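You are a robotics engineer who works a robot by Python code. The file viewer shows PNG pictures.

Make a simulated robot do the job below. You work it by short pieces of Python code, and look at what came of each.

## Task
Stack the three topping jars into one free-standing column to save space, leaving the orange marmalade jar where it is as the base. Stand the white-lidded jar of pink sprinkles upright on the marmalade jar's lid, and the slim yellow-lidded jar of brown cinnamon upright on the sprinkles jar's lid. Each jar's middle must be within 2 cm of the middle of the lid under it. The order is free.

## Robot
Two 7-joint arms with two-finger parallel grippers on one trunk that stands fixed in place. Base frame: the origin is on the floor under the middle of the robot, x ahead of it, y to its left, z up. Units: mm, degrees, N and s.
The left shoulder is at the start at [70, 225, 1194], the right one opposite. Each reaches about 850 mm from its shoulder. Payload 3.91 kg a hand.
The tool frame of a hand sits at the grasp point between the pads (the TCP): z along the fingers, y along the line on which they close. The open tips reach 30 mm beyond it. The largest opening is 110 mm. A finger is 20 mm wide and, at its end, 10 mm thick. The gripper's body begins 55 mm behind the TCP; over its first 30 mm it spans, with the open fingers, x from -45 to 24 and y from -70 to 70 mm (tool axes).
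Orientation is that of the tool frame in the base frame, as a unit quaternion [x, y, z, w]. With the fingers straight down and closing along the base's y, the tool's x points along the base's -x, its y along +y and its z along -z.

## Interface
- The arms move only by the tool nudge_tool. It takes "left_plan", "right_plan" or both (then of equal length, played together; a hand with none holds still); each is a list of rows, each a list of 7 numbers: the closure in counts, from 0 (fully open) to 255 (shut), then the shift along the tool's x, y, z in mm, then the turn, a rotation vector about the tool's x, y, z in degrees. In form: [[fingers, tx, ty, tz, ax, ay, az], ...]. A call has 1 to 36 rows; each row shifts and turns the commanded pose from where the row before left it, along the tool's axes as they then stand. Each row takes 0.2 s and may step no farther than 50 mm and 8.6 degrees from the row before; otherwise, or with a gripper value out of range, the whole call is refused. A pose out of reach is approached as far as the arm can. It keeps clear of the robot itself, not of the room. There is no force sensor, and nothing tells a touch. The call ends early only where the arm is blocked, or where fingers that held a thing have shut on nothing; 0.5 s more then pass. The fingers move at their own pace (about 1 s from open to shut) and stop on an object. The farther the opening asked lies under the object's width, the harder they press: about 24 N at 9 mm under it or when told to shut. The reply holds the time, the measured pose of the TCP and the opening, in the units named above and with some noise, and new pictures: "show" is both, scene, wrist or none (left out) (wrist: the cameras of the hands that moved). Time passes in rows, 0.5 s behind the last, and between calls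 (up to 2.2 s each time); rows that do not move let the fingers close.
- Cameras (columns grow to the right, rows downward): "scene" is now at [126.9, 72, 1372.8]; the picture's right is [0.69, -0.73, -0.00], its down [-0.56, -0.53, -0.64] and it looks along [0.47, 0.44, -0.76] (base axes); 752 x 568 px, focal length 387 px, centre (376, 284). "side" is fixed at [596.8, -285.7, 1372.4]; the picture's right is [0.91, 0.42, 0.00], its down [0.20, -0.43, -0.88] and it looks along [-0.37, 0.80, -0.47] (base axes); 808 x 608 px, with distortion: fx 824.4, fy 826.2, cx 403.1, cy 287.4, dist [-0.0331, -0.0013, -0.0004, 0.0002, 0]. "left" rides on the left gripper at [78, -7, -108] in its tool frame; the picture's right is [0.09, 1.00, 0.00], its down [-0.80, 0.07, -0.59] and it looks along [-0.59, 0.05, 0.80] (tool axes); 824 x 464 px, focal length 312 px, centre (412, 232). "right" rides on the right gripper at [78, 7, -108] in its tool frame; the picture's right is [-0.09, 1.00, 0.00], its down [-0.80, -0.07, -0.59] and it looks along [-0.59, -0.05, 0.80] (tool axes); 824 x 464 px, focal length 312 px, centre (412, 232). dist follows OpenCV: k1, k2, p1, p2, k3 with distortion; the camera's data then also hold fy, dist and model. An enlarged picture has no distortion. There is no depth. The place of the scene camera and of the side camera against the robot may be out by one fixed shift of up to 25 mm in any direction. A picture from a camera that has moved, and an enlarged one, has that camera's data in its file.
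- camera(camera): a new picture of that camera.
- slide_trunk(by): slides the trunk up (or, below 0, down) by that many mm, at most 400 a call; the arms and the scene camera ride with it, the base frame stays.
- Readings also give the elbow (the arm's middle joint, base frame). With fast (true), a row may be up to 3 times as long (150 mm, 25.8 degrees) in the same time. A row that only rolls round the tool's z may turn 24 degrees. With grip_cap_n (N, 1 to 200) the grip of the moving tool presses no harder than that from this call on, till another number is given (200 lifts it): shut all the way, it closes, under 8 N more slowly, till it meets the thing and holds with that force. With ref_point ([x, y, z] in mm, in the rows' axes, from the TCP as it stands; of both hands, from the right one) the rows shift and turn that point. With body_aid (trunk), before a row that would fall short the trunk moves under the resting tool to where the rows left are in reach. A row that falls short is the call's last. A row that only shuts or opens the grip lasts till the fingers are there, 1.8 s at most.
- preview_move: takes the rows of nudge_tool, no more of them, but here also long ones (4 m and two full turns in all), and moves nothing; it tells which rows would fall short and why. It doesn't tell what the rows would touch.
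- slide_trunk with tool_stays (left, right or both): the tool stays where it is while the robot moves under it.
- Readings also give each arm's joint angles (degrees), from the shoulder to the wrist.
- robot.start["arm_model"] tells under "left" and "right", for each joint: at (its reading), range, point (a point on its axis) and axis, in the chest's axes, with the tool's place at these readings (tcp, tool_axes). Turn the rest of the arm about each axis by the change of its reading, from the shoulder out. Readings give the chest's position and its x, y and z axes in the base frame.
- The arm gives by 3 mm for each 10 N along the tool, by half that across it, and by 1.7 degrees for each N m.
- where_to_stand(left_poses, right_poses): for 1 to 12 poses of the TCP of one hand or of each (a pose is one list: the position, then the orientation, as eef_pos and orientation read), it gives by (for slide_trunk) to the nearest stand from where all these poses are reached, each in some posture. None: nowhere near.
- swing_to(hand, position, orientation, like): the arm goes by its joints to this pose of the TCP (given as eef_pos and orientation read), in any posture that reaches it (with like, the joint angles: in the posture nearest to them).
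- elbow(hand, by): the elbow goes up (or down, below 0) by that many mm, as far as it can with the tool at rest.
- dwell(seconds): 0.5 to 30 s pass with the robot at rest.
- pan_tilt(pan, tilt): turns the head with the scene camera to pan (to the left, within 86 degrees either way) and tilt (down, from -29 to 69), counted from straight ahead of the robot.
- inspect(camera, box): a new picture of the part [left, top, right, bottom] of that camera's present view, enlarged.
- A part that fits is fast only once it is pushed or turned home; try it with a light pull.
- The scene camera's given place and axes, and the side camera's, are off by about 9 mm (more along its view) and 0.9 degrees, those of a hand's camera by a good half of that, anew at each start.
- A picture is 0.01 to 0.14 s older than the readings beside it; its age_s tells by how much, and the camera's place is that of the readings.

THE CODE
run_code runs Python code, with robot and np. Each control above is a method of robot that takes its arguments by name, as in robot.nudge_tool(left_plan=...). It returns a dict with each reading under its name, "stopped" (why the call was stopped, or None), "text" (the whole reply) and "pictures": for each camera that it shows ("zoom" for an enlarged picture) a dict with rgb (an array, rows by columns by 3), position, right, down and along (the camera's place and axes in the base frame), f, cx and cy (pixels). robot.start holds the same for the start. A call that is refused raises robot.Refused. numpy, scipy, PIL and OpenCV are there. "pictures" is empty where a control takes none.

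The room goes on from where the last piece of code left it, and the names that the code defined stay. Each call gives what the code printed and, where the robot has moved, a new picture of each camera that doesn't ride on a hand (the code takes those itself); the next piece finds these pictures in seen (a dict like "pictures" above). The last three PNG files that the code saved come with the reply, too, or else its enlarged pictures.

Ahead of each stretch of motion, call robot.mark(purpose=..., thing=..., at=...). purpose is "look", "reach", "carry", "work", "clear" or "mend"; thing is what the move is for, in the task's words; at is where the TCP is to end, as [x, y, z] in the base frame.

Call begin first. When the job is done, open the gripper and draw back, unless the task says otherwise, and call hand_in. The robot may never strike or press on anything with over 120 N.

Request:
begin()

```text
The code runs in /workdir/runs/start0.
time: 0.0
left_eef_pos: [329.4, 460.5, 1110.2]
left_orientation: [0.001, 1.0, -0.001, -0.001]
left_gripper_width: 110.0
left_joint angles: [17.0, 131.6, -12.0, 115.0, -79.3, 39.3, 107.9]
left_elbow: [30.0, 452.5, 1387.2]
right_eef_pos: [307.2, 10.7, 1171.7]
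right_orientation: [0.0, 1.0, 0.0, 0.0]
right_gripper_width: 110.0
right_joint angles: [143.5, 16.0, -93.0, 113.4, -77.7, 51.6, -168.1]
right_elbow: [244.6, -287.1, 1429.3]
trunk travel left (down, up): [-689.0, 251.0]
chest position: [1.3, 2.7, 1195.4]
chest axes: [[1.0, 0.0, -0.0022], [0.0, 1.0, -0.0015], [0.0022, 0.0015, 1.0]]
head pan, tilt: [43.4, 49.7]
at 0 s; pictures: scene, side
```

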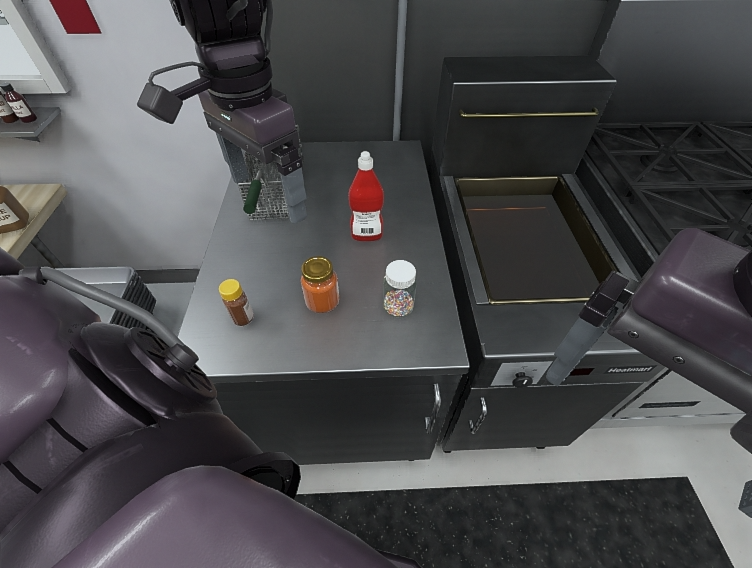

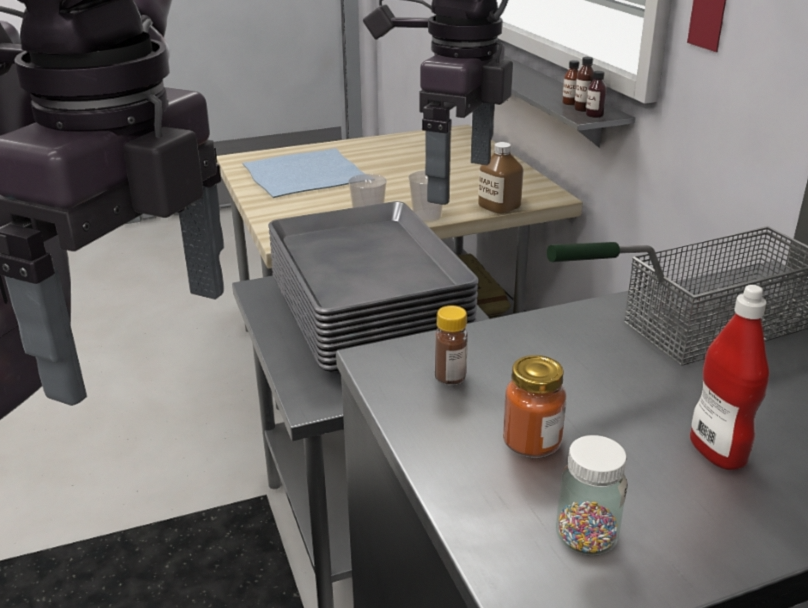

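```python
from PIL import Image
print(robot.start.keys())
print(robot.start['text'])
print(robot.start['arm_model'])
for k,v in robot.start['pictures'].items():
    print(k,{a:b for a,b in v.items() if a!='rgb'})
zs=robot.inspect(camera='scene',box=[200,220,440,350])['pictures']
zd=robot.inspect(camera='side',box=[400,280,680,570])['pictures']
for z in (zs,zd):
    for k,v in z.items(): print(k,v['rgb'].shape,{a:b for a,b in v.items() if a!='rgb'})
```

```text
dict_keys(['stopped', 'text', 'time', 'left_eef_pos', 'left_orientation', 'left_gripper_width', 'left_joint angles', 'left_elbow', 'right_eef_pos', 'right_orientation', 'right_gripper_width', 'right_joint angles', 'right_elbow', 'trunk travel left (down, up)', 'chest position', 'chest axes', 'head pan, tilt', 'pictures', 'arm_model'])
time: 0.0
left_eef_pos: [329.4, 460.5, 1110.2]
left_orientation: [0.001, 1.0, -0.001, -0.001]
left_gripper_width: 110.0
left_joint angles: [17.0, 131.6, -12.0, 115.0, -79.3, 39.3, 107.9]
left_elbow: [30.0, 452.5, 1387.2]
right_eef_pos: [307.2, 10.7, 1171.7]
right_orientation: [0.0, 1.0, 0.0, 0.0]
right_gripper_width: 110.0
right_joint angles: [143.5, 16.0, -93.0, 113.4, -77.7, 51.6, -168.1]
right_elbow: [244.6, -287.1, 1429.3]
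trunk travel left (down, up): [-689.0, 251.0]
chest position: [1.3, 2.7, 1195.4]
chest axes: [[1.0, 0.0, -0.0022], [0.0, 1.0, -0.0015], [0.0022, 0.0015, 1.0]]
head pan, tilt: [43.4, 49.7]
{'left': {'at': [16.98, 131.63, -11.99, 114.96, -79.27, 39.3, 107.89], 'range': [[-66.0, 170.0], [-23.0, 147.0], [-147.0, 147.0], [2.0, 144.0], [-84.0, 84.0], [-115.0, 115.0], [-172.0, 172.0]], 'point': [[67.4, 153.2, -0.2], [67.4, 223.2, -0.1], [49.8, 290.3, 57.1], [28.4, 449.8, 193.5], [310.0, 410.4, 165.7], [324.7, 455.7, 107.8], [324.9, 455.8, 52.8]], 'axis': [[0.0, -1.0, -0.0015], [0.9558, -0.0005, 0.2941], [0.1954, -0.7465, -0.6361], [0.0164, 0.651, -0.7589], [-0.2367, -0.7349, -0.6355], [-0.9514, 0.308, -0.0017], [-0.0025, -0.0022, 1.0]], 'slides': [False, False, False, False, False, False, False], 'tcp': [325.2, 456.1, -82.2], 'tool_axes': [[-1.0, 0.0009, -0.0025], [0.0009, 1.0, 0.0022], [0.0025, 0.0022, -1.0]]}, 'right': {'at': [143.5, 16.04, -92.98, 113.43, -77.73, 51.61, -168.11], 'range': [[-66.0, 170.0], [-23.0, 147.0], [-147.0, 147.0], [2.0, 144.0], [-84.0, 84.0], [-115.0, 115.0], [-172.0, 172.0]], 'point': [[67.4, -156.8, -0.7], [67.4, -226.8, -0.8], [118.7, -251.8, 68.8], [242.5, -290.9, 235.1], [243.7, -6.0, 213.6], [301.4, 6.2, 167.2], [301.6, 6.3, 112.2]], 'axis': [[0.0, -1.0, -0.0015], [0.8052, 0.0009, -0.593], [0.5699, -0.2776, 0.7734], [-0.7955, 0.0491, 0.6039], [0.6047, 0.1268, 0.7863], [-0.2062, 0.9785, 0.0009], [0.0037, 0.0017, -1.0]], 'slides': [False, False, False, False, False, False, False], 'tcp': [302.1, 6.5, -22.7], 'tool_axes': [[-1.0, -0.0002, -0.0037], [-0.0002, 1.0, 0.0017], [0.0037, 0.0017, -1.0]]}}
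scene {'position': array([ 126.9,   72. , 1372.8]), 'right': array([ 6.871e-01, -7.265e-01, -4.000e-04]), 'down': array([-0.5559, -0.5254, -0.6441]), 'along': array([ 0.4678,  0.4428, -0.7649]), 'f': 387.3, 'cx': 376.0, 'cy': 284.0, 'age_s': 0.036}
right {'position': array([ 230.2,   16. , 1277.9]), 'right': array([ 0.0889,  0.996 , -0.001 ]), 'down': array([ 0.8015, -0.0709,  0.5937]), 'along': array([ 0.5914, -0.0535, -0.8046]), 'f': 311.5, 'cx': 412.0, 'cy': 232.0, 'age_s': 0.042}
left {'position': array([ 251.7,  452.7, 1218.2]), 'right': array([-8.650e-02,  9.962e-01, -8.000e-04]), 'down': array([0.8031, 0.0702, 0.5917]), 'along': array([ 0.5896,  0.0507, -0.8061]), 'f': 311.5, 'cx': 412.0, 'cy': 232.0, 'age_s': 0.033}
side {'position': array([ 596.8, -285.7, 1372.4]), 'right': array([0.9094, 0.4159, 0.    ]), 'down': array([ 0.1975, -0.4319, -0.88  ]), 'along': array([-0.366 ,  0.8003, -0.4749]), 'f': 824.4, 'cx': 403.1, 'cy': 287.4, 'fy': 826.2, 'dist': array([-0.0331, -0.0013, -0.0004,  0.0002,  0.    ]), 'model': 'radial', 'age_s': 0.014}
zoom (568, 752, 3) {'position': array([ 126.9,   72. , 1372.8]), 'right': array([ 6.871e-01, -7.265e-01, -4.000e-04]), 'down': array([-0.5559, -0.5254, -0.6441]), 'along': array([ 0.4678,  0.4428, -0.7649]), 'f': 1213.4, 'cx': 551.5, 'cy': 280.9, 'age_s': 0.036}
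zoom (609, 808, 3) {'position': array([ 596.8, -285.7, 1372.4]), 'right': array([0.9094, 0.4159, 0.    ]), 'down': array([ 0.1975, -0.4319, -0.88  ]), 'along': array([-0.366 ,  0.8003, -0.4749]), 'f': 1721.8, 'cx': 115.7, 'cy': 15.4, 'age_s': 0.014}
at 0 s; pictures: 002_zoom.png, 003_zoom.png
```

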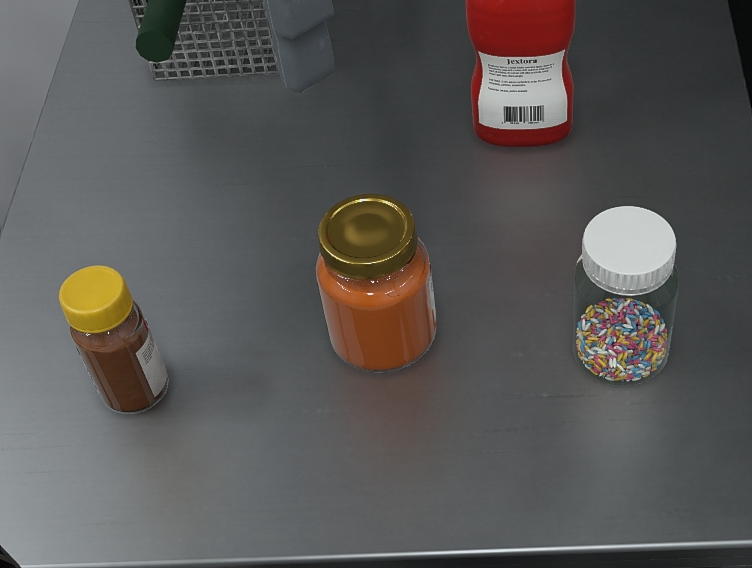

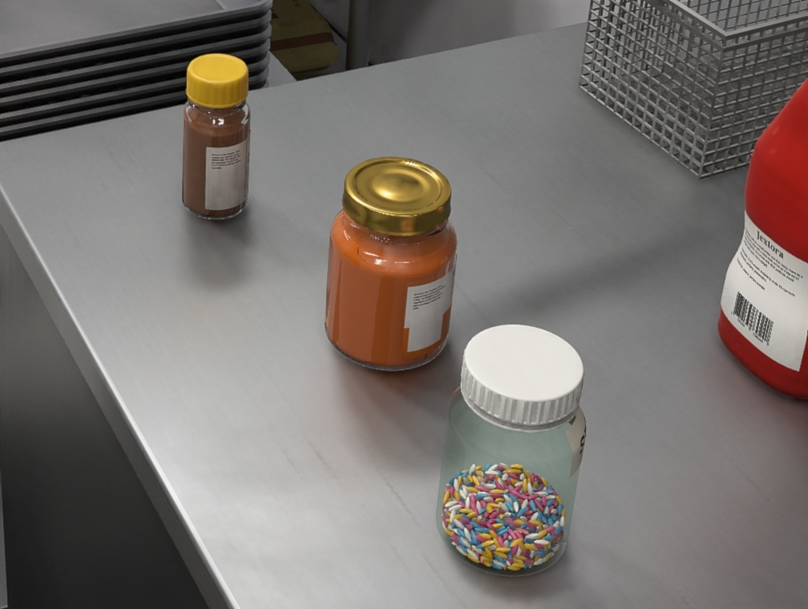

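```python
import cv2
def ray(c,u,v):
    if 'dist' in c:
        K=np.array([[c['f'],0,c['cx']],[0,c.get('fy',c['f']),c['cy']],[0,0,1]])
        x,y=cv2.undistortPoints(np.array([[[u,v]]],float),K,np.array(c['dist']))[0,0]
    else:
        x=(u-c['cx'])/c['f'];y=(v-c['cy'])/c['f']
    d=np.array(c['along'])+x*np.array(c['right'])+y*np.array(c['down'])
    return np.array(c['position'],float),d/np.linalg.norm(d)
def tri(rays):
    A=np.zeros((3,3));b=np.zeros(3)
    for p,d in rays:
        M=np.eye(3)-np.outer(d,d);A+=M;b+=M@p
    x=np.linalg.solve(A,b)
    return x,[round(float(np.linalg.norm(np.cross(x-p,d))),1) for p,d in rays]
def proj(c,P):
    q=np.atleast_2d(P)-c['position']
    z=q@c['along'];x=q@c['right']/z;y=q@c['down']/z
    if 'dist' in c:
        k1,k2,p1,p2,k3=c['dist'];r=x*x+y*y;s=1+k1*r+k2*r*r+k3*r**3
        x,y=x*s+2*p1*x*y+p2*(r+2*x*x),y*s+p1*(r+2*y*y)+2*p2*x*y
    return np.stack([c['cx']+c['f']*x,c['cy']+c.get('fy',c['f'])*y],-1)
def onz(c,u,v,z):
    p,d=ray(c,u,v);return p+d*(z-p[2])/d[2]
S=zs['zoom'];D=zd['zoom']
for n,a,b in [('cin',(92,290),(217,69)),('marm',(367,227),(397,184)),('spr',(629,240),(523,361))]:
    print(n,tri([ray(S,*a),ray(D,*b)]))
L0=robot.camera(camera='left')['pictures']['left'];R0=robot.camera(camera='right')['pictures']['right']
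Image.fromarray(L0['rgb']).save('l.png');Image.fromarray(R0['rgb']).save('r.png')
```

```text
cin (array([270.48341591, 572.48353241, 837.6655144 ]), [3.3, 3.3])
marm (array([408.9382465 , 490.85645743, 841.9122936 ]), [2.8, 2.8])
spr (array([505.90499636, 368.4430536 , 844.83800163]), [2.4, 2.4])
at 0 s; pictures: l.png, r.png
```

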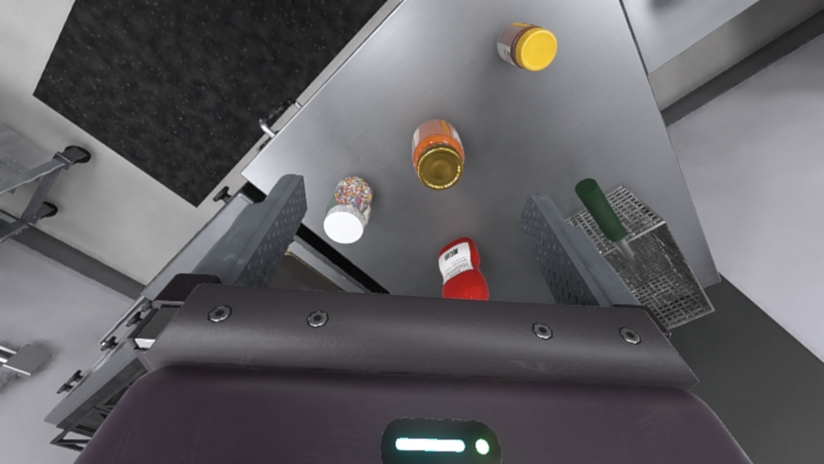

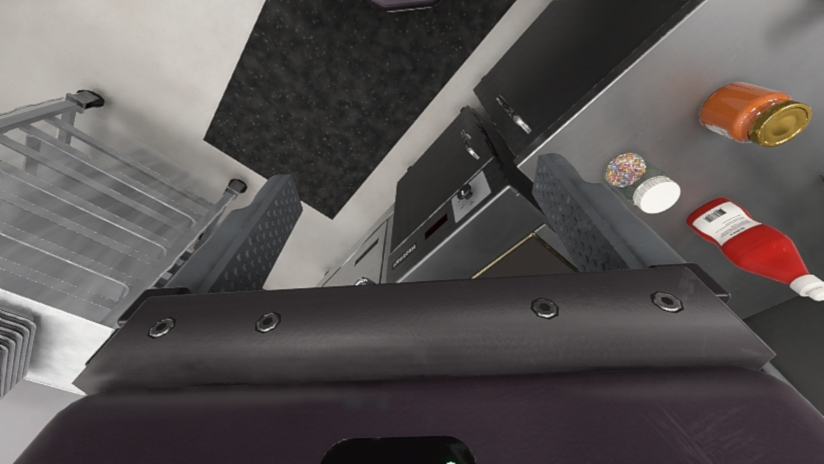

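```python
ZL=robot.inspect(camera='left',box=[300,0,600,260])['pictures']['zoom']
ZR=robot.inspect(camera='right',box=[580,60,824,230])['pictures']['zoom']
for v in (ZL,ZR): print(v['rgb'].shape,{a:b for a,b in v.items() if a!='rgb'})
```

```text
(464, 824, 3) {'position': array([ 251.7,  452.7, 1218.2]), 'right': array([-8.650e-02,  9.962e-01, -8.000e-04]), 'down': array([0.8031, 0.0702, 0.5917]), 'along': array([ 0.5896,  0.0507, -0.8061]), 'f': 555.9, 'cx': 344.2, 'cy': 414.0, 'age_s': 0.033}
(464, 824, 3) {'position': array([ 230.2,   16. , 1277.9]), 'right': array([ 0.0889,  0.996 , -0.001 ]), 'down': array([ 0.8015, -0.0709,  0.5937]), 'along': array([ 0.5914, -0.0535, -0.8046]), 'f': 850.3, 'cx': -300.5, 'cy': 469.5, 'age_s': 0.042}
at 0 s; pictures: 006_zoom.png, 007_zoom.png
```

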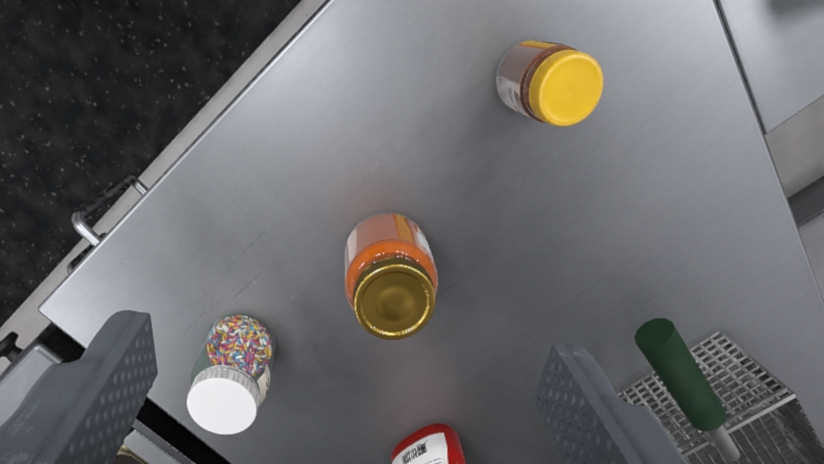

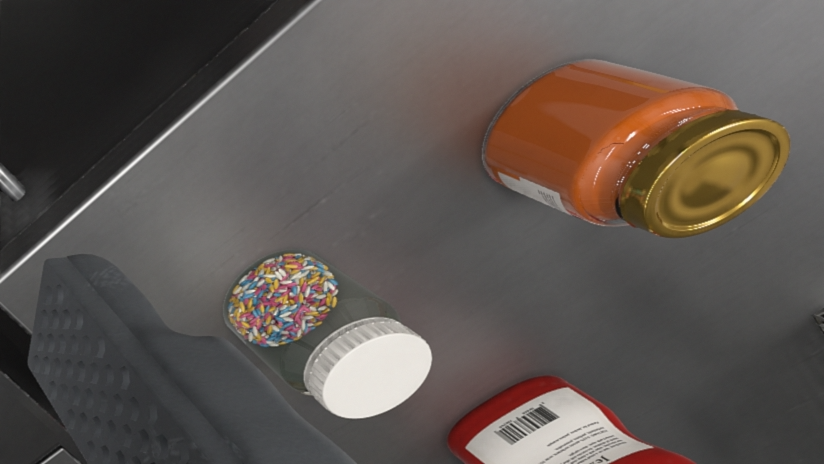

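```python
obs={'cin':{'S':(92,290),'D':(217,69),'L':(571,88)},
'marm':{'S':(367,227),'D':(397,184),'L':(394,301),'R':(718,178)},
'spr':{'S':(629,240),'D':(523,361),'L':(221,406),'R':(378,376)}}
C={'S':S,'D':D,'L':ZL,'R':ZR}
import itertools
for n,o in obs.items():
    print(n,'all',tri([ray(C[k],*p) for k,p in o.items()]))
    for a,b in itertools.combinations(o,2):
        x,e=tri([ray(C[a],*o[a]),ray(C[b],*o[b])]);print('  ',a,b,x.round(1),e)
Z={}
for n,b in [('cin',[415,295,490,395]),('marm',[485,345,585,470]),('spr',[540,425,650,565])]:
    Z['D',n]=robot.inspect(camera='side',box=b)['pictures']['zoom']
```

```text
cin all (array([273.03432207, 586.09764203, 829.9520231 ]), [7.8, 6.1, 9.0])
   S D [270.5 572.5 837.7] [3.3, 3.3]
   S L [280.5 604.9 797.7] [1.7, 1.7]
   D L [273.8 587.3 835.2] [6.4, 6.4]
marm all (array([411.39663089, 499.27047772, 844.9165004 ]), [11.2, 5.2, 8.9, 10.9])
   S D [408.9 490.9 841.9] [2.8, 2.8]
   S L [425.7 507.2 818.7] [6.0, 6.0]
   S R [382.5 446.4 900. ] [5.9, 5.9]
   D L [414.4 500.  843.7] [6.8, 6.8]
   D R [409.1 508.6 841.4] [7.3, 7.3]
   L R [410.  501.1 858.8] [3.8, 3.8]
spr all (array([509.74600466, 373.39318849, 849.83882725]), [10.4, 5.6, 10.2, 8.3])
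   S D [505.9 368.4 844.8] [2.4, 2.4]
   S L [520.1 373.6 837.1] [8.9, 8.9]
   S R [475.4 341.2 895. ] [6.2, 6.2]
   D L [512.9 372.6 850.6] [7.7, 7.7]
   D R [508.4 377.3 848.4] [6.5, 6.5]
   L R [510.1 377.6 859.8] [3.5, 3.5]
at 0 s; pictures: 008_zoom.png, 009_zoom.png, 010_zoom.png
```

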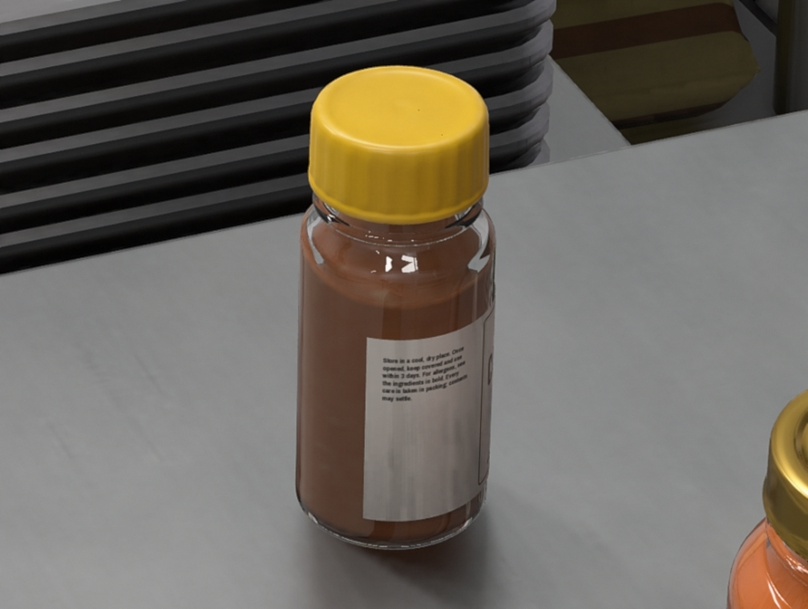

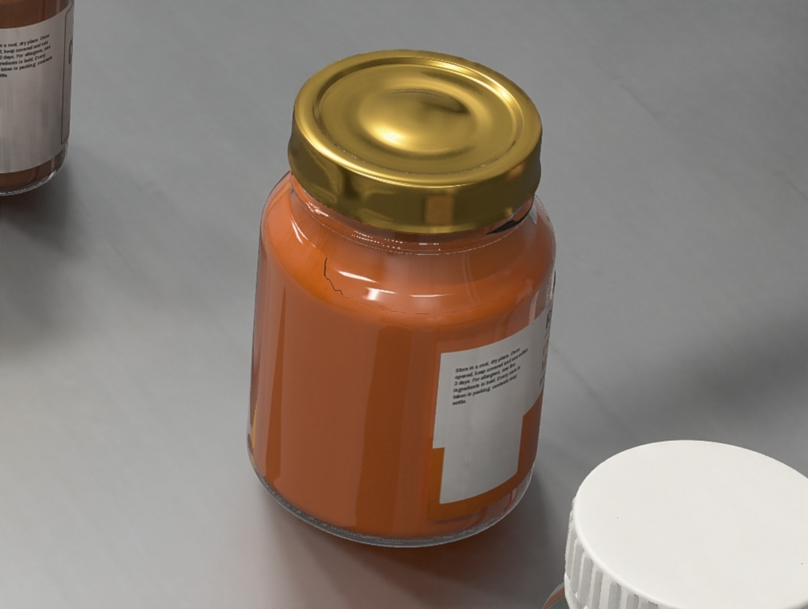

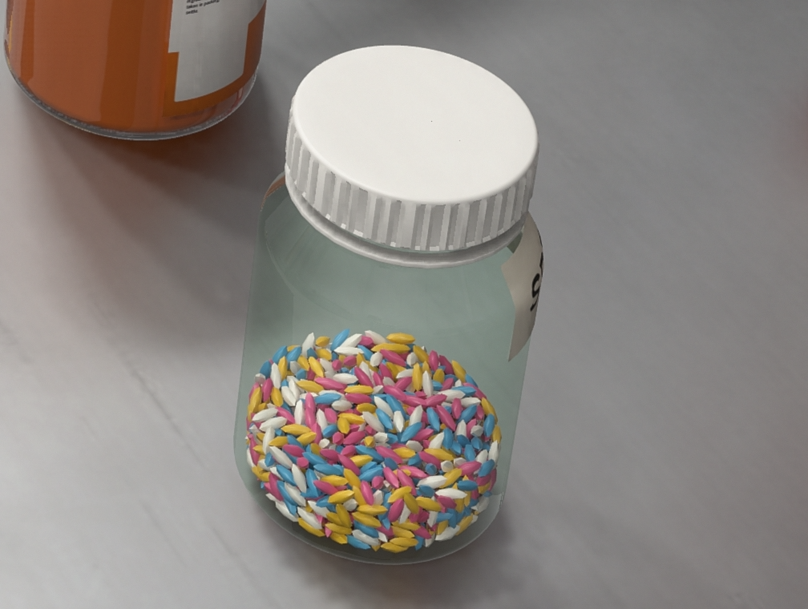

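```python
Z['D','lf']=robot.inspect(camera='side',box=[390,80,530,220])['pictures']['zoom']
Z['D','rf']=robot.inspect(camera='side',box=[0,200,280,420])['pictures']['zoom']
Z['S','lf']=robot.inspect(camera='scene',box=[200,120,340,235])['pictures']['zoom']
from scipy.spatial.transform import Rotation as Rot
def toolpts(pos,q,pts): return np.array(pos)+Rot.from_quat(q).apply(pts)
tips=np.array([[x,s*y,30] for s in(-1,1) for x,y in[(-10,55),(10,55),(10,65),(-10,65)]],float)
st=robot.start
def draw(c,P,name,col=(255,0,0),img=None):
    im=c['rgb'].copy() if img is None else img
    for i,p in enumerate(proj(c,P)):
        cv2.circle(im,tuple(int(round(t)) for t in p),2,col,-1)
        if len(P)<20: cv2.putText(im,str(i),(int(p[0])+3,int(p[1])),0,0.4,(255,255,0))
    if name: Image.fromarray(im).save(name)
    return im
draw(Z['D','lf'],toolpts(st['left_eef_pos'],st['left_orientation'],tips),'a.png')
draw(Z['D','rf'],toolpts(st['right_eef_pos'],st['right_orientation'],tips),'b.png')
draw(Z['S','lf'],toolpts(st['left_eef_pos'],st['left_orientation'],tips),'c.png');
```

```text
at 0 s; pictures: a.png, b.png, c.png
```

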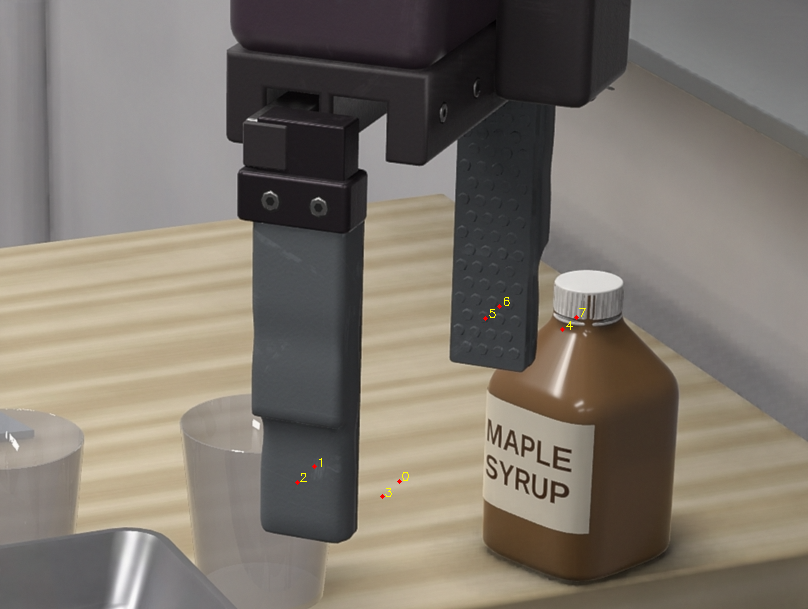

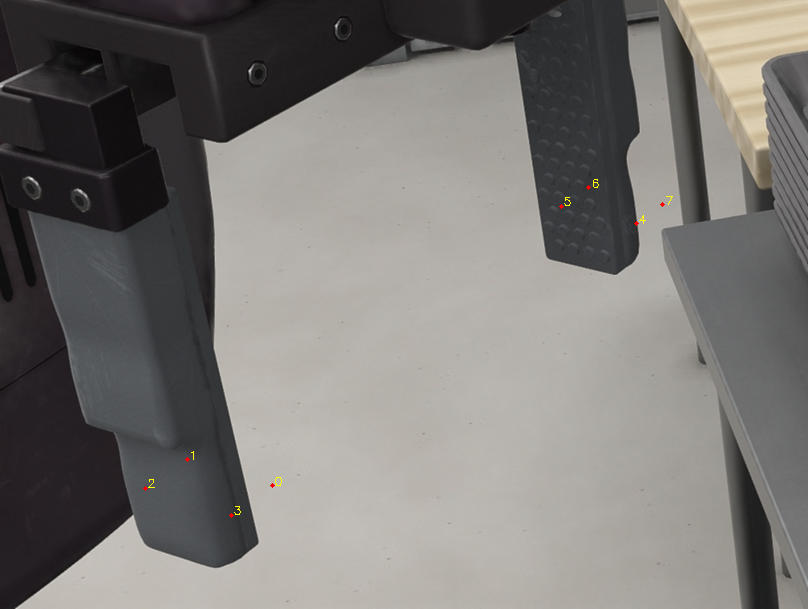

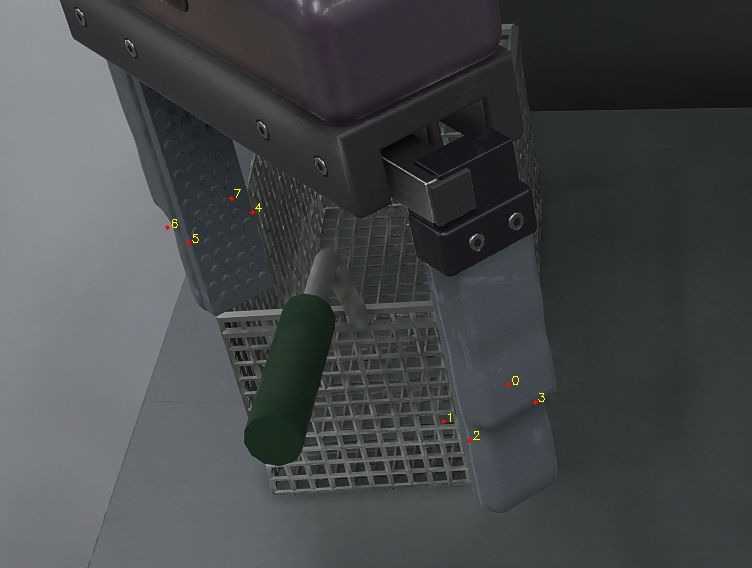

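```python
Z['L','f']=robot.inspect(camera='left',box=[230,120,600,320])['pictures']['zoom']
Z['R','f']=robot.inspect(camera='right',box=[230,120,600,320])['pictures']['zoom']
Z['S','rf']=robot.inspect(camera='scene',box=[450,270,650,420])['pictures']['zoom']
draw(Z['L','f'],toolpts(st['left_eef_pos'],st['left_orientation'],tips),'a.png')
draw(Z['R','f'],toolpts(st['right_eef_pos'],st['right_orientation'],tips),'b.png')
draw(Z['S','rf'],toolpts(st['right_eef_pos'],st['right_orientation'],tips),'c.png');
```

```text
at 0 s; pictures: a.png, b.png, c.png
```

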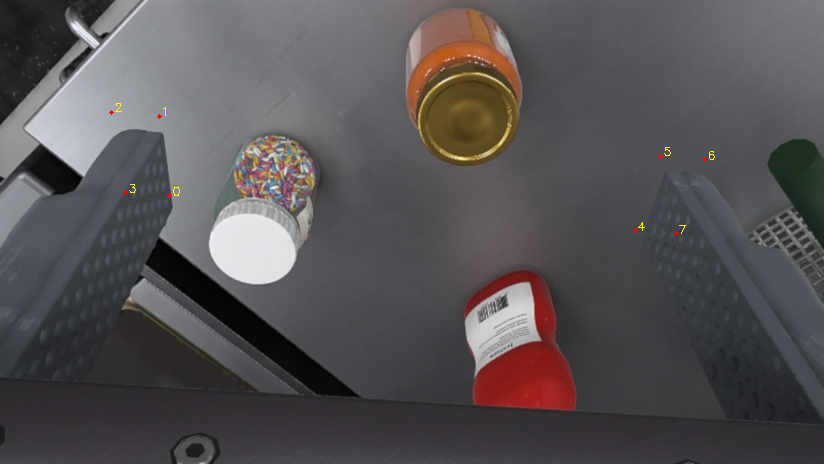

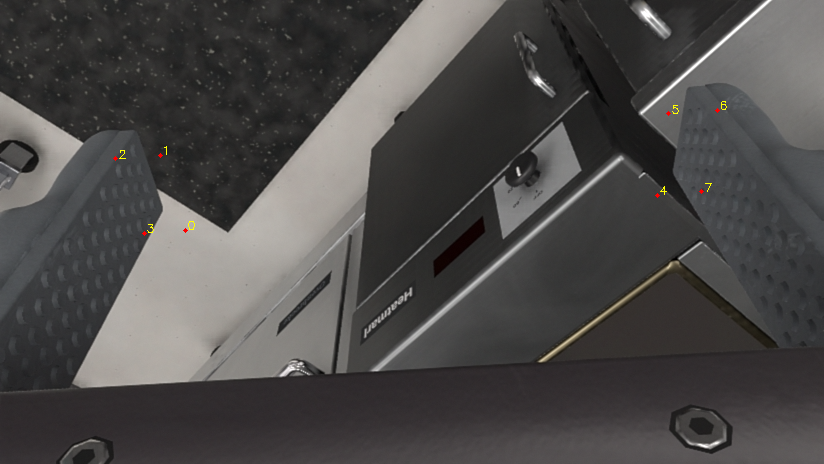

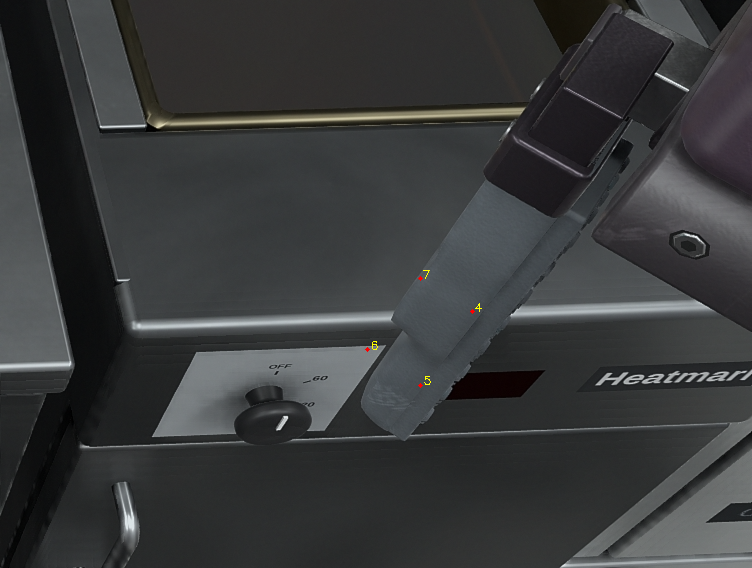

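```python
from scipy.optimize import least_squares
TL=toolpts(st['left_eef_pos'],st['left_orientation'],tips);TR=toolpts(st['right_eef_pos'],st['right_orientation'],tips)
known=[]
for key,T,o in [(('D','lf'),TL,{5:(450,361),4:(524,371),2:(261,533),3:(347,545),0:(358,531)}),
 (('D','rf'),TR,{5:(547,259),4:(617,274),2:(141,546),3:(222,571),0:(259,543)}),
 (('S','lf'),TL,{5:(213,316),4:(275,289),2:(493,517),3:(559,479),1:(474,497)}),
 (('S','rf'),TR,{5:(405,441),6:(355,407)}),
 (('L','f'),TL,{1:(162,132),0:(172,205),5:(667,171),4:(644,241)}),
 (('R','f'),TR,{1:(134,131),0:(162,211),5:(687,86),4:(674,172)})]:
    for i,p in o.items(): known.append((key[0],Z[key],T[i],p))
free={n:[(k,C[k],p) for k,p in o.items()] for n,o in obs.items()}
free['corner']=[('L',Z['L','f'],(23,127)),('S',Z['S','rf'],(72,363)),('R',Z['R','f'],(640,116))]
free['knob']=[('S',Z['S','rf'],(282,423)),('R',Z['R','f'],(519,172))]
free['fry']=[('S',Z['S','rf'],(155,124)),('R',Z['R','f'],(675,263))]
def corr(c,dp,dr,hand=False):
    c=dict(c);B=np.stack([c['right'],c['down'],c['along']],1)
    c['position']=c['position']+B@dp
    B2=B@Rot.from_rotvec(np.radians(dr)).as_matrix()
    c['right'],c['down'],c['along']=B2.T
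    return c
cams='SDLR';names=list(free)
def unpack(x):
    return {k:(x[6*i:6*i+3],x[6*i+3:6*i+6]) for i,k in enumerate(cams)},x[24:27],{n:x[27+3*i:30+3*i] for i,n in enumerate(names)}
def Bm(c): return np.stack([c['right'],c['down'],c['along']],1)
def res(x):
    K,sh,P=unpack(x);r=[]
    for k,c,X,p in known:
        cc=corr(c,*K[k]);d=np.linalg.norm(X-c['position'])
        r+=list((proj(cc,X)[0]-p)*d/c['f']/1.0)
    for n in names:
        for k,c,p in free[n]:
            cc=corr(c,*K[k]);d=(P[n]-c['position'])@c['along']
            r+=list((proj(cc,P[n])[0]-p)*d/c['f']/(1.0 if n in obs else 2))
    for k in 'SD':
        r+=list((Bm(C[k])@K[k][0]-sh)/6)+list(K[k][1]/0.6)
    for k in 'LR':
        r+=list(K[k][0]/3.5)+list(K[k][1]/0.35)
    r+=list(sh/12)
    return np.array(r)
x0=np.concatenate([np.zeros(27)]+[tri([ray(c,*p) for k,c,p in free[n]])[0] for n in names])
sol=least_squares(res,x0)
K,sh,P=unpack(sol.x)
np.set_printoptions(precision=2,suppress=True)
print(K,sh,P,sol.cost,sep='\n');print(sol.fun)
print(np.sqrt(np.diag(np.linalg.inv(sol.jac.T@sol.jac)))[27:])
```

```text
{'S': (array([ -7.89, -14.74, -16.18]), array([0.09, 0.58, 0.31])), 'D': (array([  5.45, -13.17, -11.78]), array([-0.25,  0.13,  0.19])), 'L': (array([-1.55, -2.78,  0.75]), array([0.06, 0.13, 0.06])), 'R': (array([ 1.01,  2.98, 11.13]), array([-0.13, -0.01, -0.11]))}
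[ 0.83  2.15 17.36]
{'cin': array([276.  , 586.49, 843.45]), 'marm': array([416.23, 501.96, 848.53]), 'spr': array([515.05, 375.56, 852.87]), 'corner': array([501.46, 186.85, 739.09]), 'knob': array([578.58,  95.14, 684.25]), 'fry': array([661.07, 238.21, 737.06])}
16.194275712739287
[-0.14  0.1   0.36  0.51  0.04 -0.48 -0.5   0.1   0.76 -0.33 -0.59 -0.47
  0.17  0.17 -0.41  0.01  0.05  0.42  0.61  0.02  0.5   0.61  0.19 -0.61
  0.34 -0.18 -0.65 -0.29 -1.34  0.27  0.09  0.02  0.16  0.09  0.22 -0.75
  0.28  0.78 -0.08 -0.6  -0.86  0.29  0.4  -0.33  0.62  0.28 -0.32 -0.22
 -0.66  0.61  0.67 -0.34 -0.17  0.11  0.36 -0.44 -0.33  0.33 -0.34 -0.15
  0.16  0.72 -0.23 -0.01  0.11 -0.19  0.28  0.06 -0.2  -0.32  0.17 -0.14
  0.02  0.26  0.17  0.08  0.11 -0.3  -0.04  0.21  0.1   0.18 -0.08  0.16
  0.03  0.17 -0.94  0.69  0.75  0.14  0.96  0.52  0.97 -0.6  -0.03 -0.42
  0.21  0.32 -0.44 -0.79  0.22  0.18  0.37  0.16  0.29  0.85  3.18 -0.37
 -0.04 -0.3   0.07  0.18  1.45]
[ 1.12  2.03  2.1   1.15  1.56  1.64  1.31  1.38  1.67  2.62  1.73  4.19
 15.47  3.03 25.4  14.18  6.41 17.61]
at 0 s; pictures: none, as the robot has not moved
```

```python
def cc(k,c): return corr(c,*K[k])
def circ(x,y,z,r,n=360):
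    t=np.linspace(0,2*np.pi,n,endpoint=False);return np.stack([x+r*np.cos(t),y+r*np.sin(t),np.full(n,z)],1)
def dist_axis(c,p,xy):
    o,d=ray(c,*p);n=np.array([-d[1],d[0]]);n/=np.linalg.norm(n)
    t=((np.array(xy)-o[:2])@d[:2])/(d[:2]@d[:2])
    return round(float((o[:2]-xy)@n),1),round(float(o[2]+t*d[2]),1)
for n,pts in {'cin':[(311,120),(489,120),(301,250),(496,250),(296,480),(490,480)],'marm':[(294,110),(542,125),(260,235),(556,255),(249,440),(537,460)],'spr':[(291,110),(538,145),(261,220),(538,240),(234,450),(503,500)]}.items():
    print(n,[dist_axis(cc('D',Z['D',n]),p,P[n][:2]) for p in pts])
for n,p,rs in [('cin',(392,550),(20,21,22)),('marm',(390,547),(35,36,38)),('spr',(385,565),(29,30,32))]:
    c=cc('D',Z['D',n]);o,d=ray(c,*p)
    for r in rs:
        t=(np.linalg.norm(P[n][:2]-o[:2])-r)/np.linalg.norm(d[:2]);print(n,r,(o+t*d))
```

```text
cin [(18.5, 840.7), (-19.7, 842.1), (20.0, 807.8), (-22.3, 809.5), (20.1, 747.1), (-23.2, 749.1)]
marm [(28.5, 846.2), (-30.0, 849.5), (34.5, 809.0), (-36.7, 812.9), (33.6, 745.6), (-37.7, 750.5)]
spr [(27.9, 850.3), (-27.8, 853.3), (31.7, 816.3), (-31.2, 826.1), (31.7, 742.2), (-33.2, 744.4)]
cin 20 [284.68 568.38 742.9 ]
cin 21 [285.03 567.45 743.6 ]
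cin 22 [285.38 566.51 744.31]
marm 35 [427.88 468.75 744.9 ]
marm 36 [428.1  467.77 745.73]
marm 38 [428.56 465.83 747.39]
spr 29 [526.56 347.79 742.7 ]
spr 30 [526.68 346.79 743.71]
spr 32 [526.92 344.81 745.73]
at 0 s; pictures: none, as the robot has not moved
```

```python
for n,b in [('cin',[200,270,275,335]),('marm',[285,250,355,320]),('spr',[365,252,435,322])]:
    Z['S',n]=robot.inspect(camera='scene',box=b)['pictures']['zoom']
zc=743.5
dims={'cin':(19,21.5,P['cin'][2]),'marm':(29.3,35.7,P['marm'][2]),'spr':(27.8,32,P['spr'][2])}
def over(c,curves,img=None,col=(0,255,0)):
    im=c['rgb'].copy() if img is None else img
    for Q in curves:
        cv2.polylines(im,[np.round(proj(c,Q)*16).astype(np.int32)],True,col,1,cv2.LINE_AA,4)
    return im
for n,(rl,rb,zt) in dims.items():
    x,y=P[n][:2]
    cur=[circ(x,y,zt,rl-1),circ(x,y,zt-17,rl),circ(x,y,zt-35,rb),circ(x,y,zc+3,rb),circ(x,y,zc,rb-3)]
    a=over(cc('D',Z['D',n]),cur)[:568,150:650];b=over(cc('S',Z['S',n]),cur)[:,130:630]
    Image.fromarray(np.hstack([a,b])).save(n+'.png')
```

```text
at 0 s; pictures: cin.png, marm.png, spr.png
```

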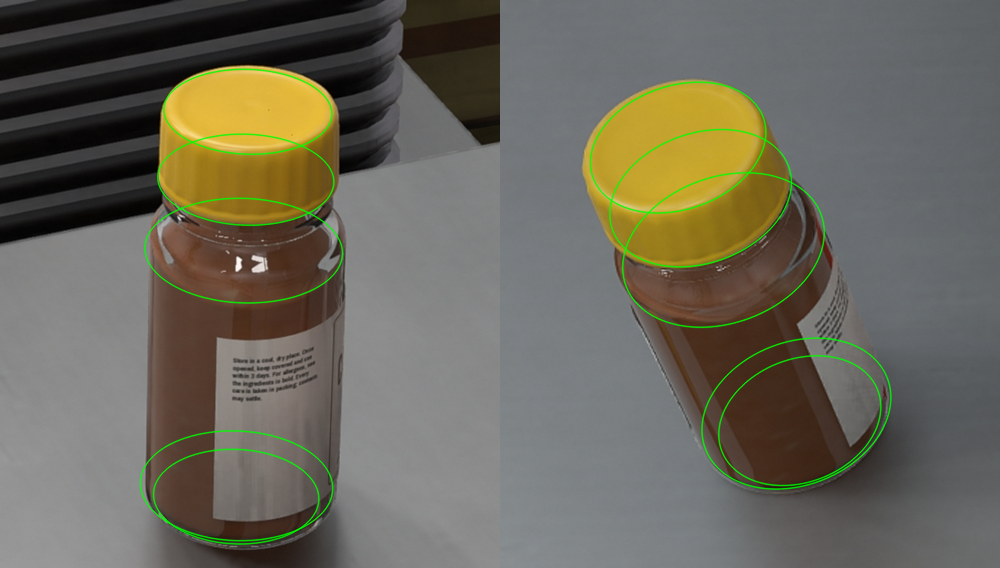

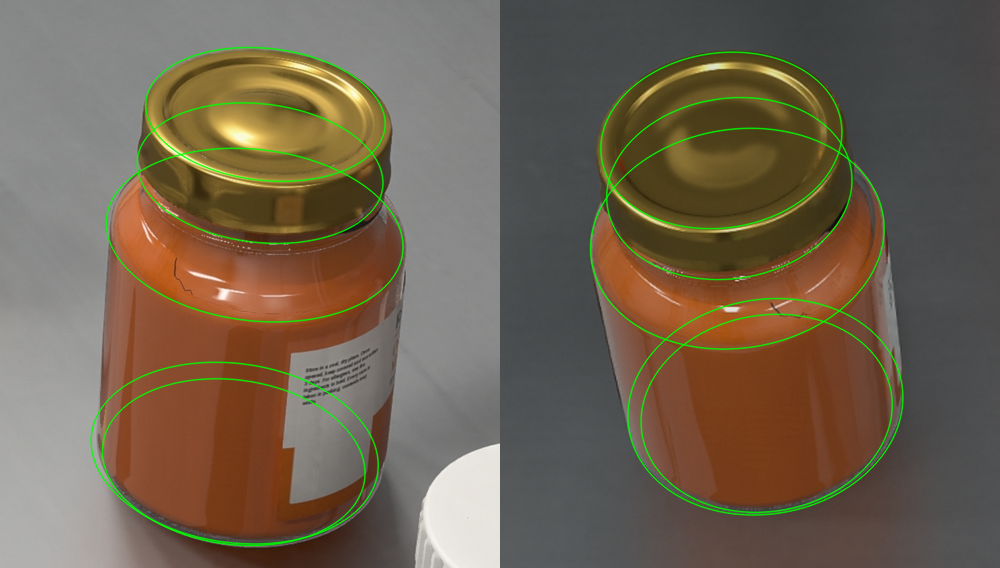

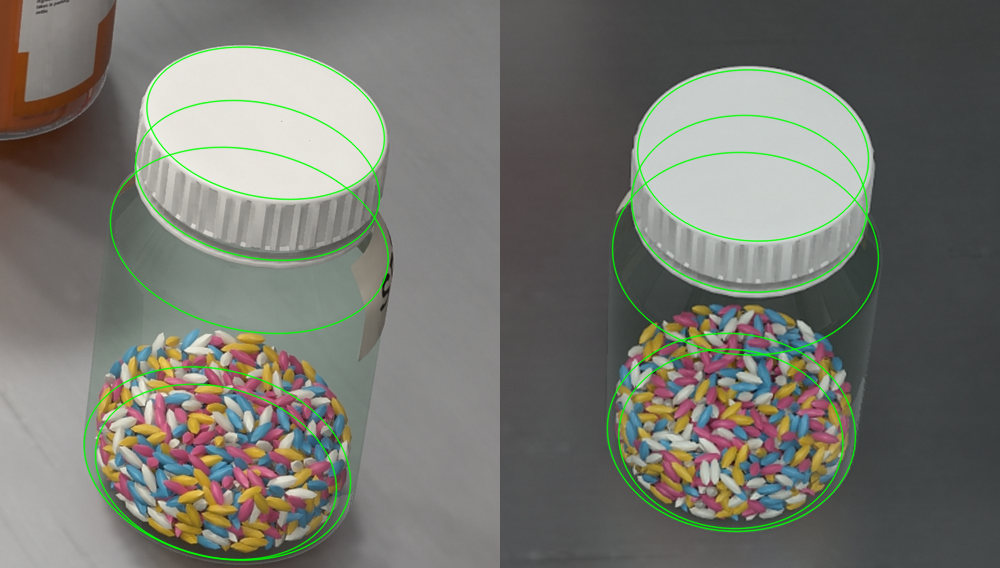

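```python
S0=cc('S',st['pictures']['scene']);D0=cc('D',st['pictures']['side'])
print('ketchup',tri([ray(S0,365,155),ray(D0,753,290)]))
print('handle',tri([ray(cc('S',Z['S','lf']),271,441),ray(D0,552,253)]))
zc=742.5
Rdown=Rot.from_quat([0,1,0,0])
state=st
def bez(ctrl,n=200):
    ctrl=np.array(ctrl,float);t=np.linspace(0,1,n)[:,None,None];p=np.repeat(ctrl[None],n,0)
    while p.shape[1]>1: p=p[:,:-1]*(1-t)+p[:,1:]*t
    return p[:,0]
def rows_for(path,n,grip,R0,R1=Rdown,prof=None):
    path=np.array(path);s=np.r_[0,np.cumsum(np.linalg.norm(np.diff(path,axis=0),axis=1))]
    t=np.linspace(0,1,n+1);u=(1-np.cos(np.pi*t))/2 if prof is None else prof(t)
    pts=np.stack([np.interp(u*s[-1],s,path[:,i]) for i in range(3)],1)
    rv=(R0.inv()*R1).as_rotvec();Rs=[R0*Rot.from_rotvec(rv*a) for a in u]
    g=np.broadcast_to(grip,(n,))
    return [[int(g[i])]+[float(v) for v in Rs[i].inv().apply(pts[i+1]-pts[i])]+[float(v) for v in np.degrees((Rs[i].inv()*Rs[i+1]).as_rotvec())] for i in range(n)]
def cur(): return np.array(state['left_eef_pos'],float),Rot.from_quat(state['left_orientation'])
p,R=cur()
W=[p,[515,375.5,905],[515,375.5,812],[515,375.5,945],[416.5,502,945],[416.5,502,918],[416.5,502,1015],[276,586.5,1000],[276,586.5,803],[276,586.5,1045],[416.5,502,1045],[416.5,502,1020],[416.5,502,1120],[340,470,1140]]
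print(robot.preview_move(left_plan=[[0]+list(R.inv().apply(np.array(b)-a))+[0,0,0] for a,b in zip(W,W[1:])])['text'])
```

```text
ketchup (array([626.76, 573.65, 963.3 ]), [0.0, 0.0])
handle (array([386.46, 649.13, 924.85]), [0.3, 0.3])
every row is in reach
at 0 s; pictures: scene, side
```

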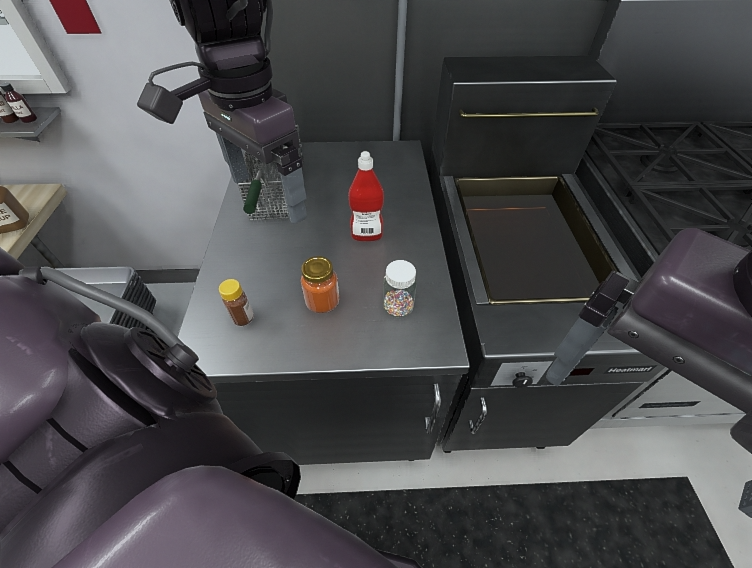

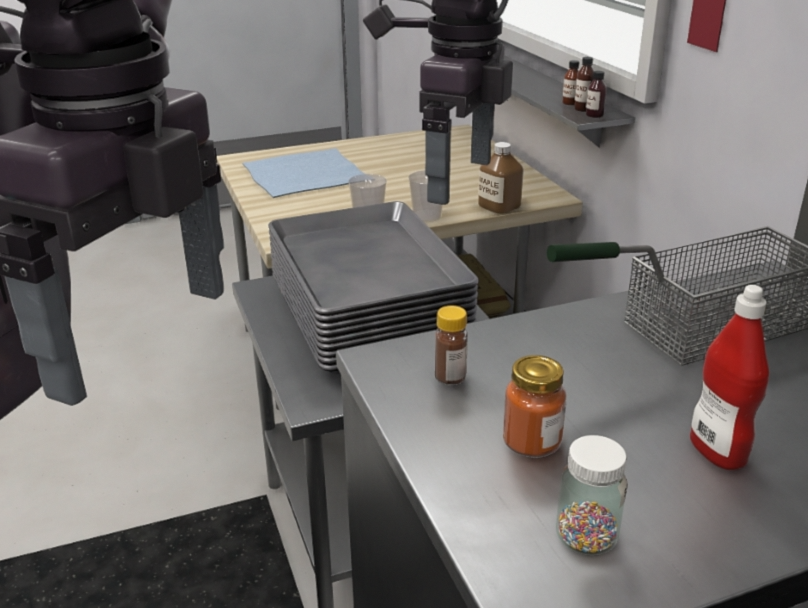

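```python
def go(rows,**k):
    global state
    r=robot.nudge_tool(left_plan=rows,**k);state=r
    print(r['stopped'],{a:r[a] for a in r if a.startswith('left') or a in('time','chest position')})
    return r
p,R=cur();tgt=[515.3,375.5,905]
robot.mark(purpose='reach',thing='white-lidded jar of pink sprinkles',at=[515.3,375.5,812])
r=go(rows_for(bez([p,[470,396,1060],[515.3,375.5,990],tgt]),11,0,R),show='wrist')
L1=robot.camera(camera='left')['pictures']['left']
def jar(n,x=None,y=None,zt=None):
    rl,rb,z0=dims[n];h=z0-zc
    if x is None:x,y,zt=P[n]
    return [circ(x,y,zt,rl-1),circ(x,y,zt-h+3,rb)]
Image.fromarray(over(cc('L',L1),jar('spr')+jar('marm'))).save('a.png')
```

```text
None {'time': 3.5, 'left_eef_pos': [514.6, 374.7, 902.8], 'left_orientation': [-0.001, 1.0, 0.001, 0.0], 'left_gripper_width': 110.0, 'left_joint angles': [-52.7, 137.0, 24.1, 91.1, -51.1, 25.3, 131.4], 'left_elbow': [258.9, 423.2, 1315.4], "left joints allow a turn about the tool's z of": [310.0, -50.0], 'chest position': [3.7, 2.0, 1195.0]}
at 3 s; pictures: scene, side, a.png
```

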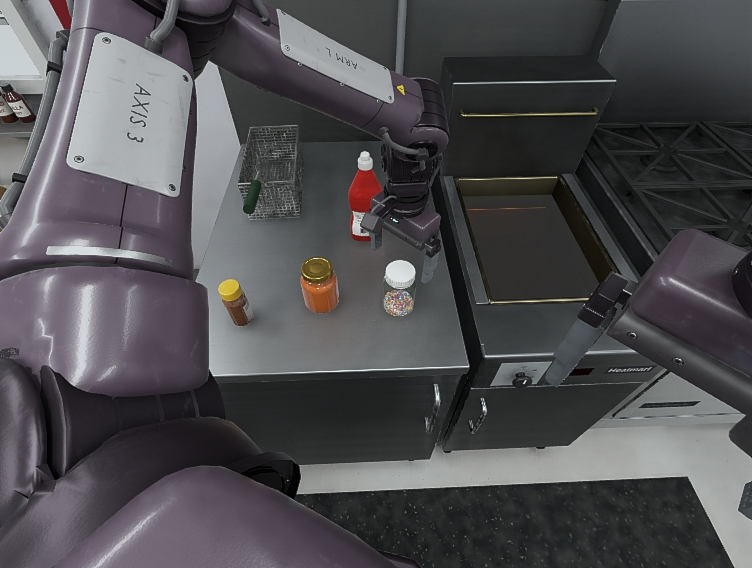

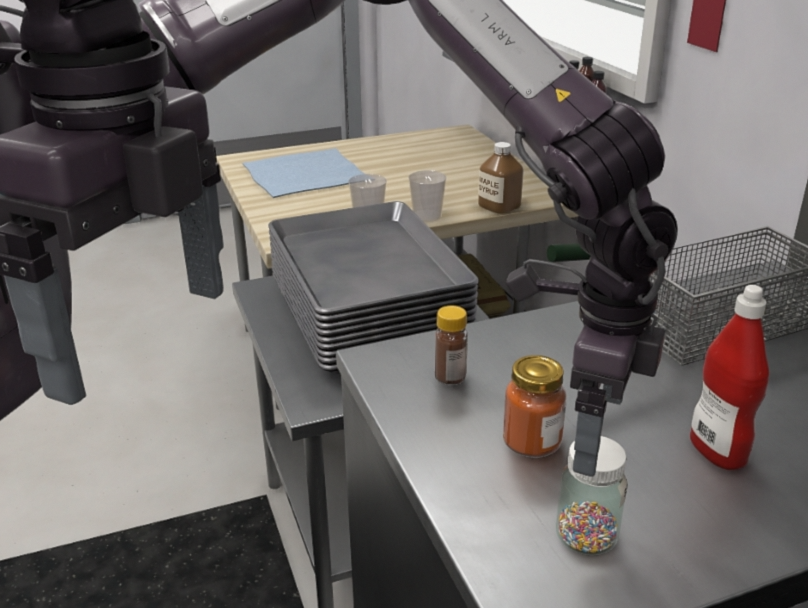

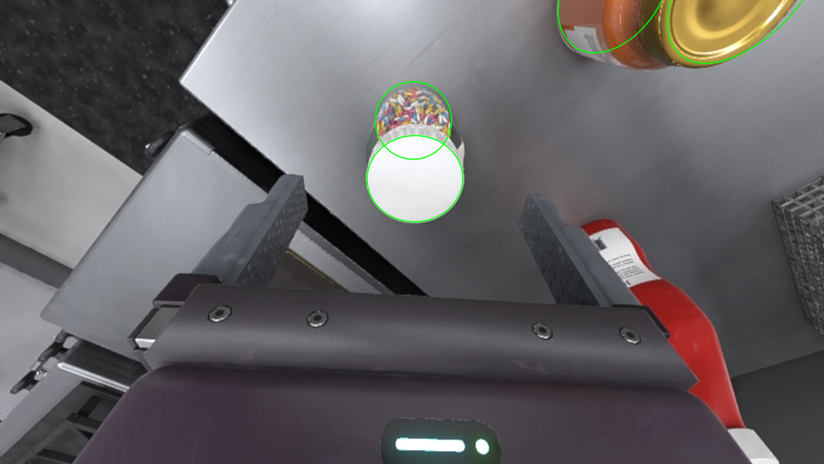

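```python
p,R=cur()
r=go(rows_for([p,[515.2,375.5,812]],6,0,R)+[[255,0,0,0,0,0,0]],grip_cap_n=22,show='wrist')
L2=r['pictures']['left']
Image.fromarray(over(cc('L',L2),jar('spr')+jar('marm'))).save('a.png')
z=robot.inspect(camera='side',box=[480,340,700,570])['pictures']['zoom']
Image.fromarray(over(cc('D',z),jar('spr')+jar('marm'))).save('b.png')
```

```text
None {'time': 6.9, 'left_eef_pos': [517.2, 374.3, 814.6], 'left_orientation': [-0.001, 1.0, -0.001, -0.002], 'left_gripper_width': 63.6, 'left_joint angles': [-66.3, 141.1, 22.2, 84.7, -38.9, 22.5, 135.1], 'left_elbow': [294.2, 407.1, 1273.8], "left joints allow a turn about the tool's z of": [310.0, -30.0], 'chest position': [3.7, 1.8, 1194.5]}
at 7 s; pictures: scene, side, a.png, b.png
```

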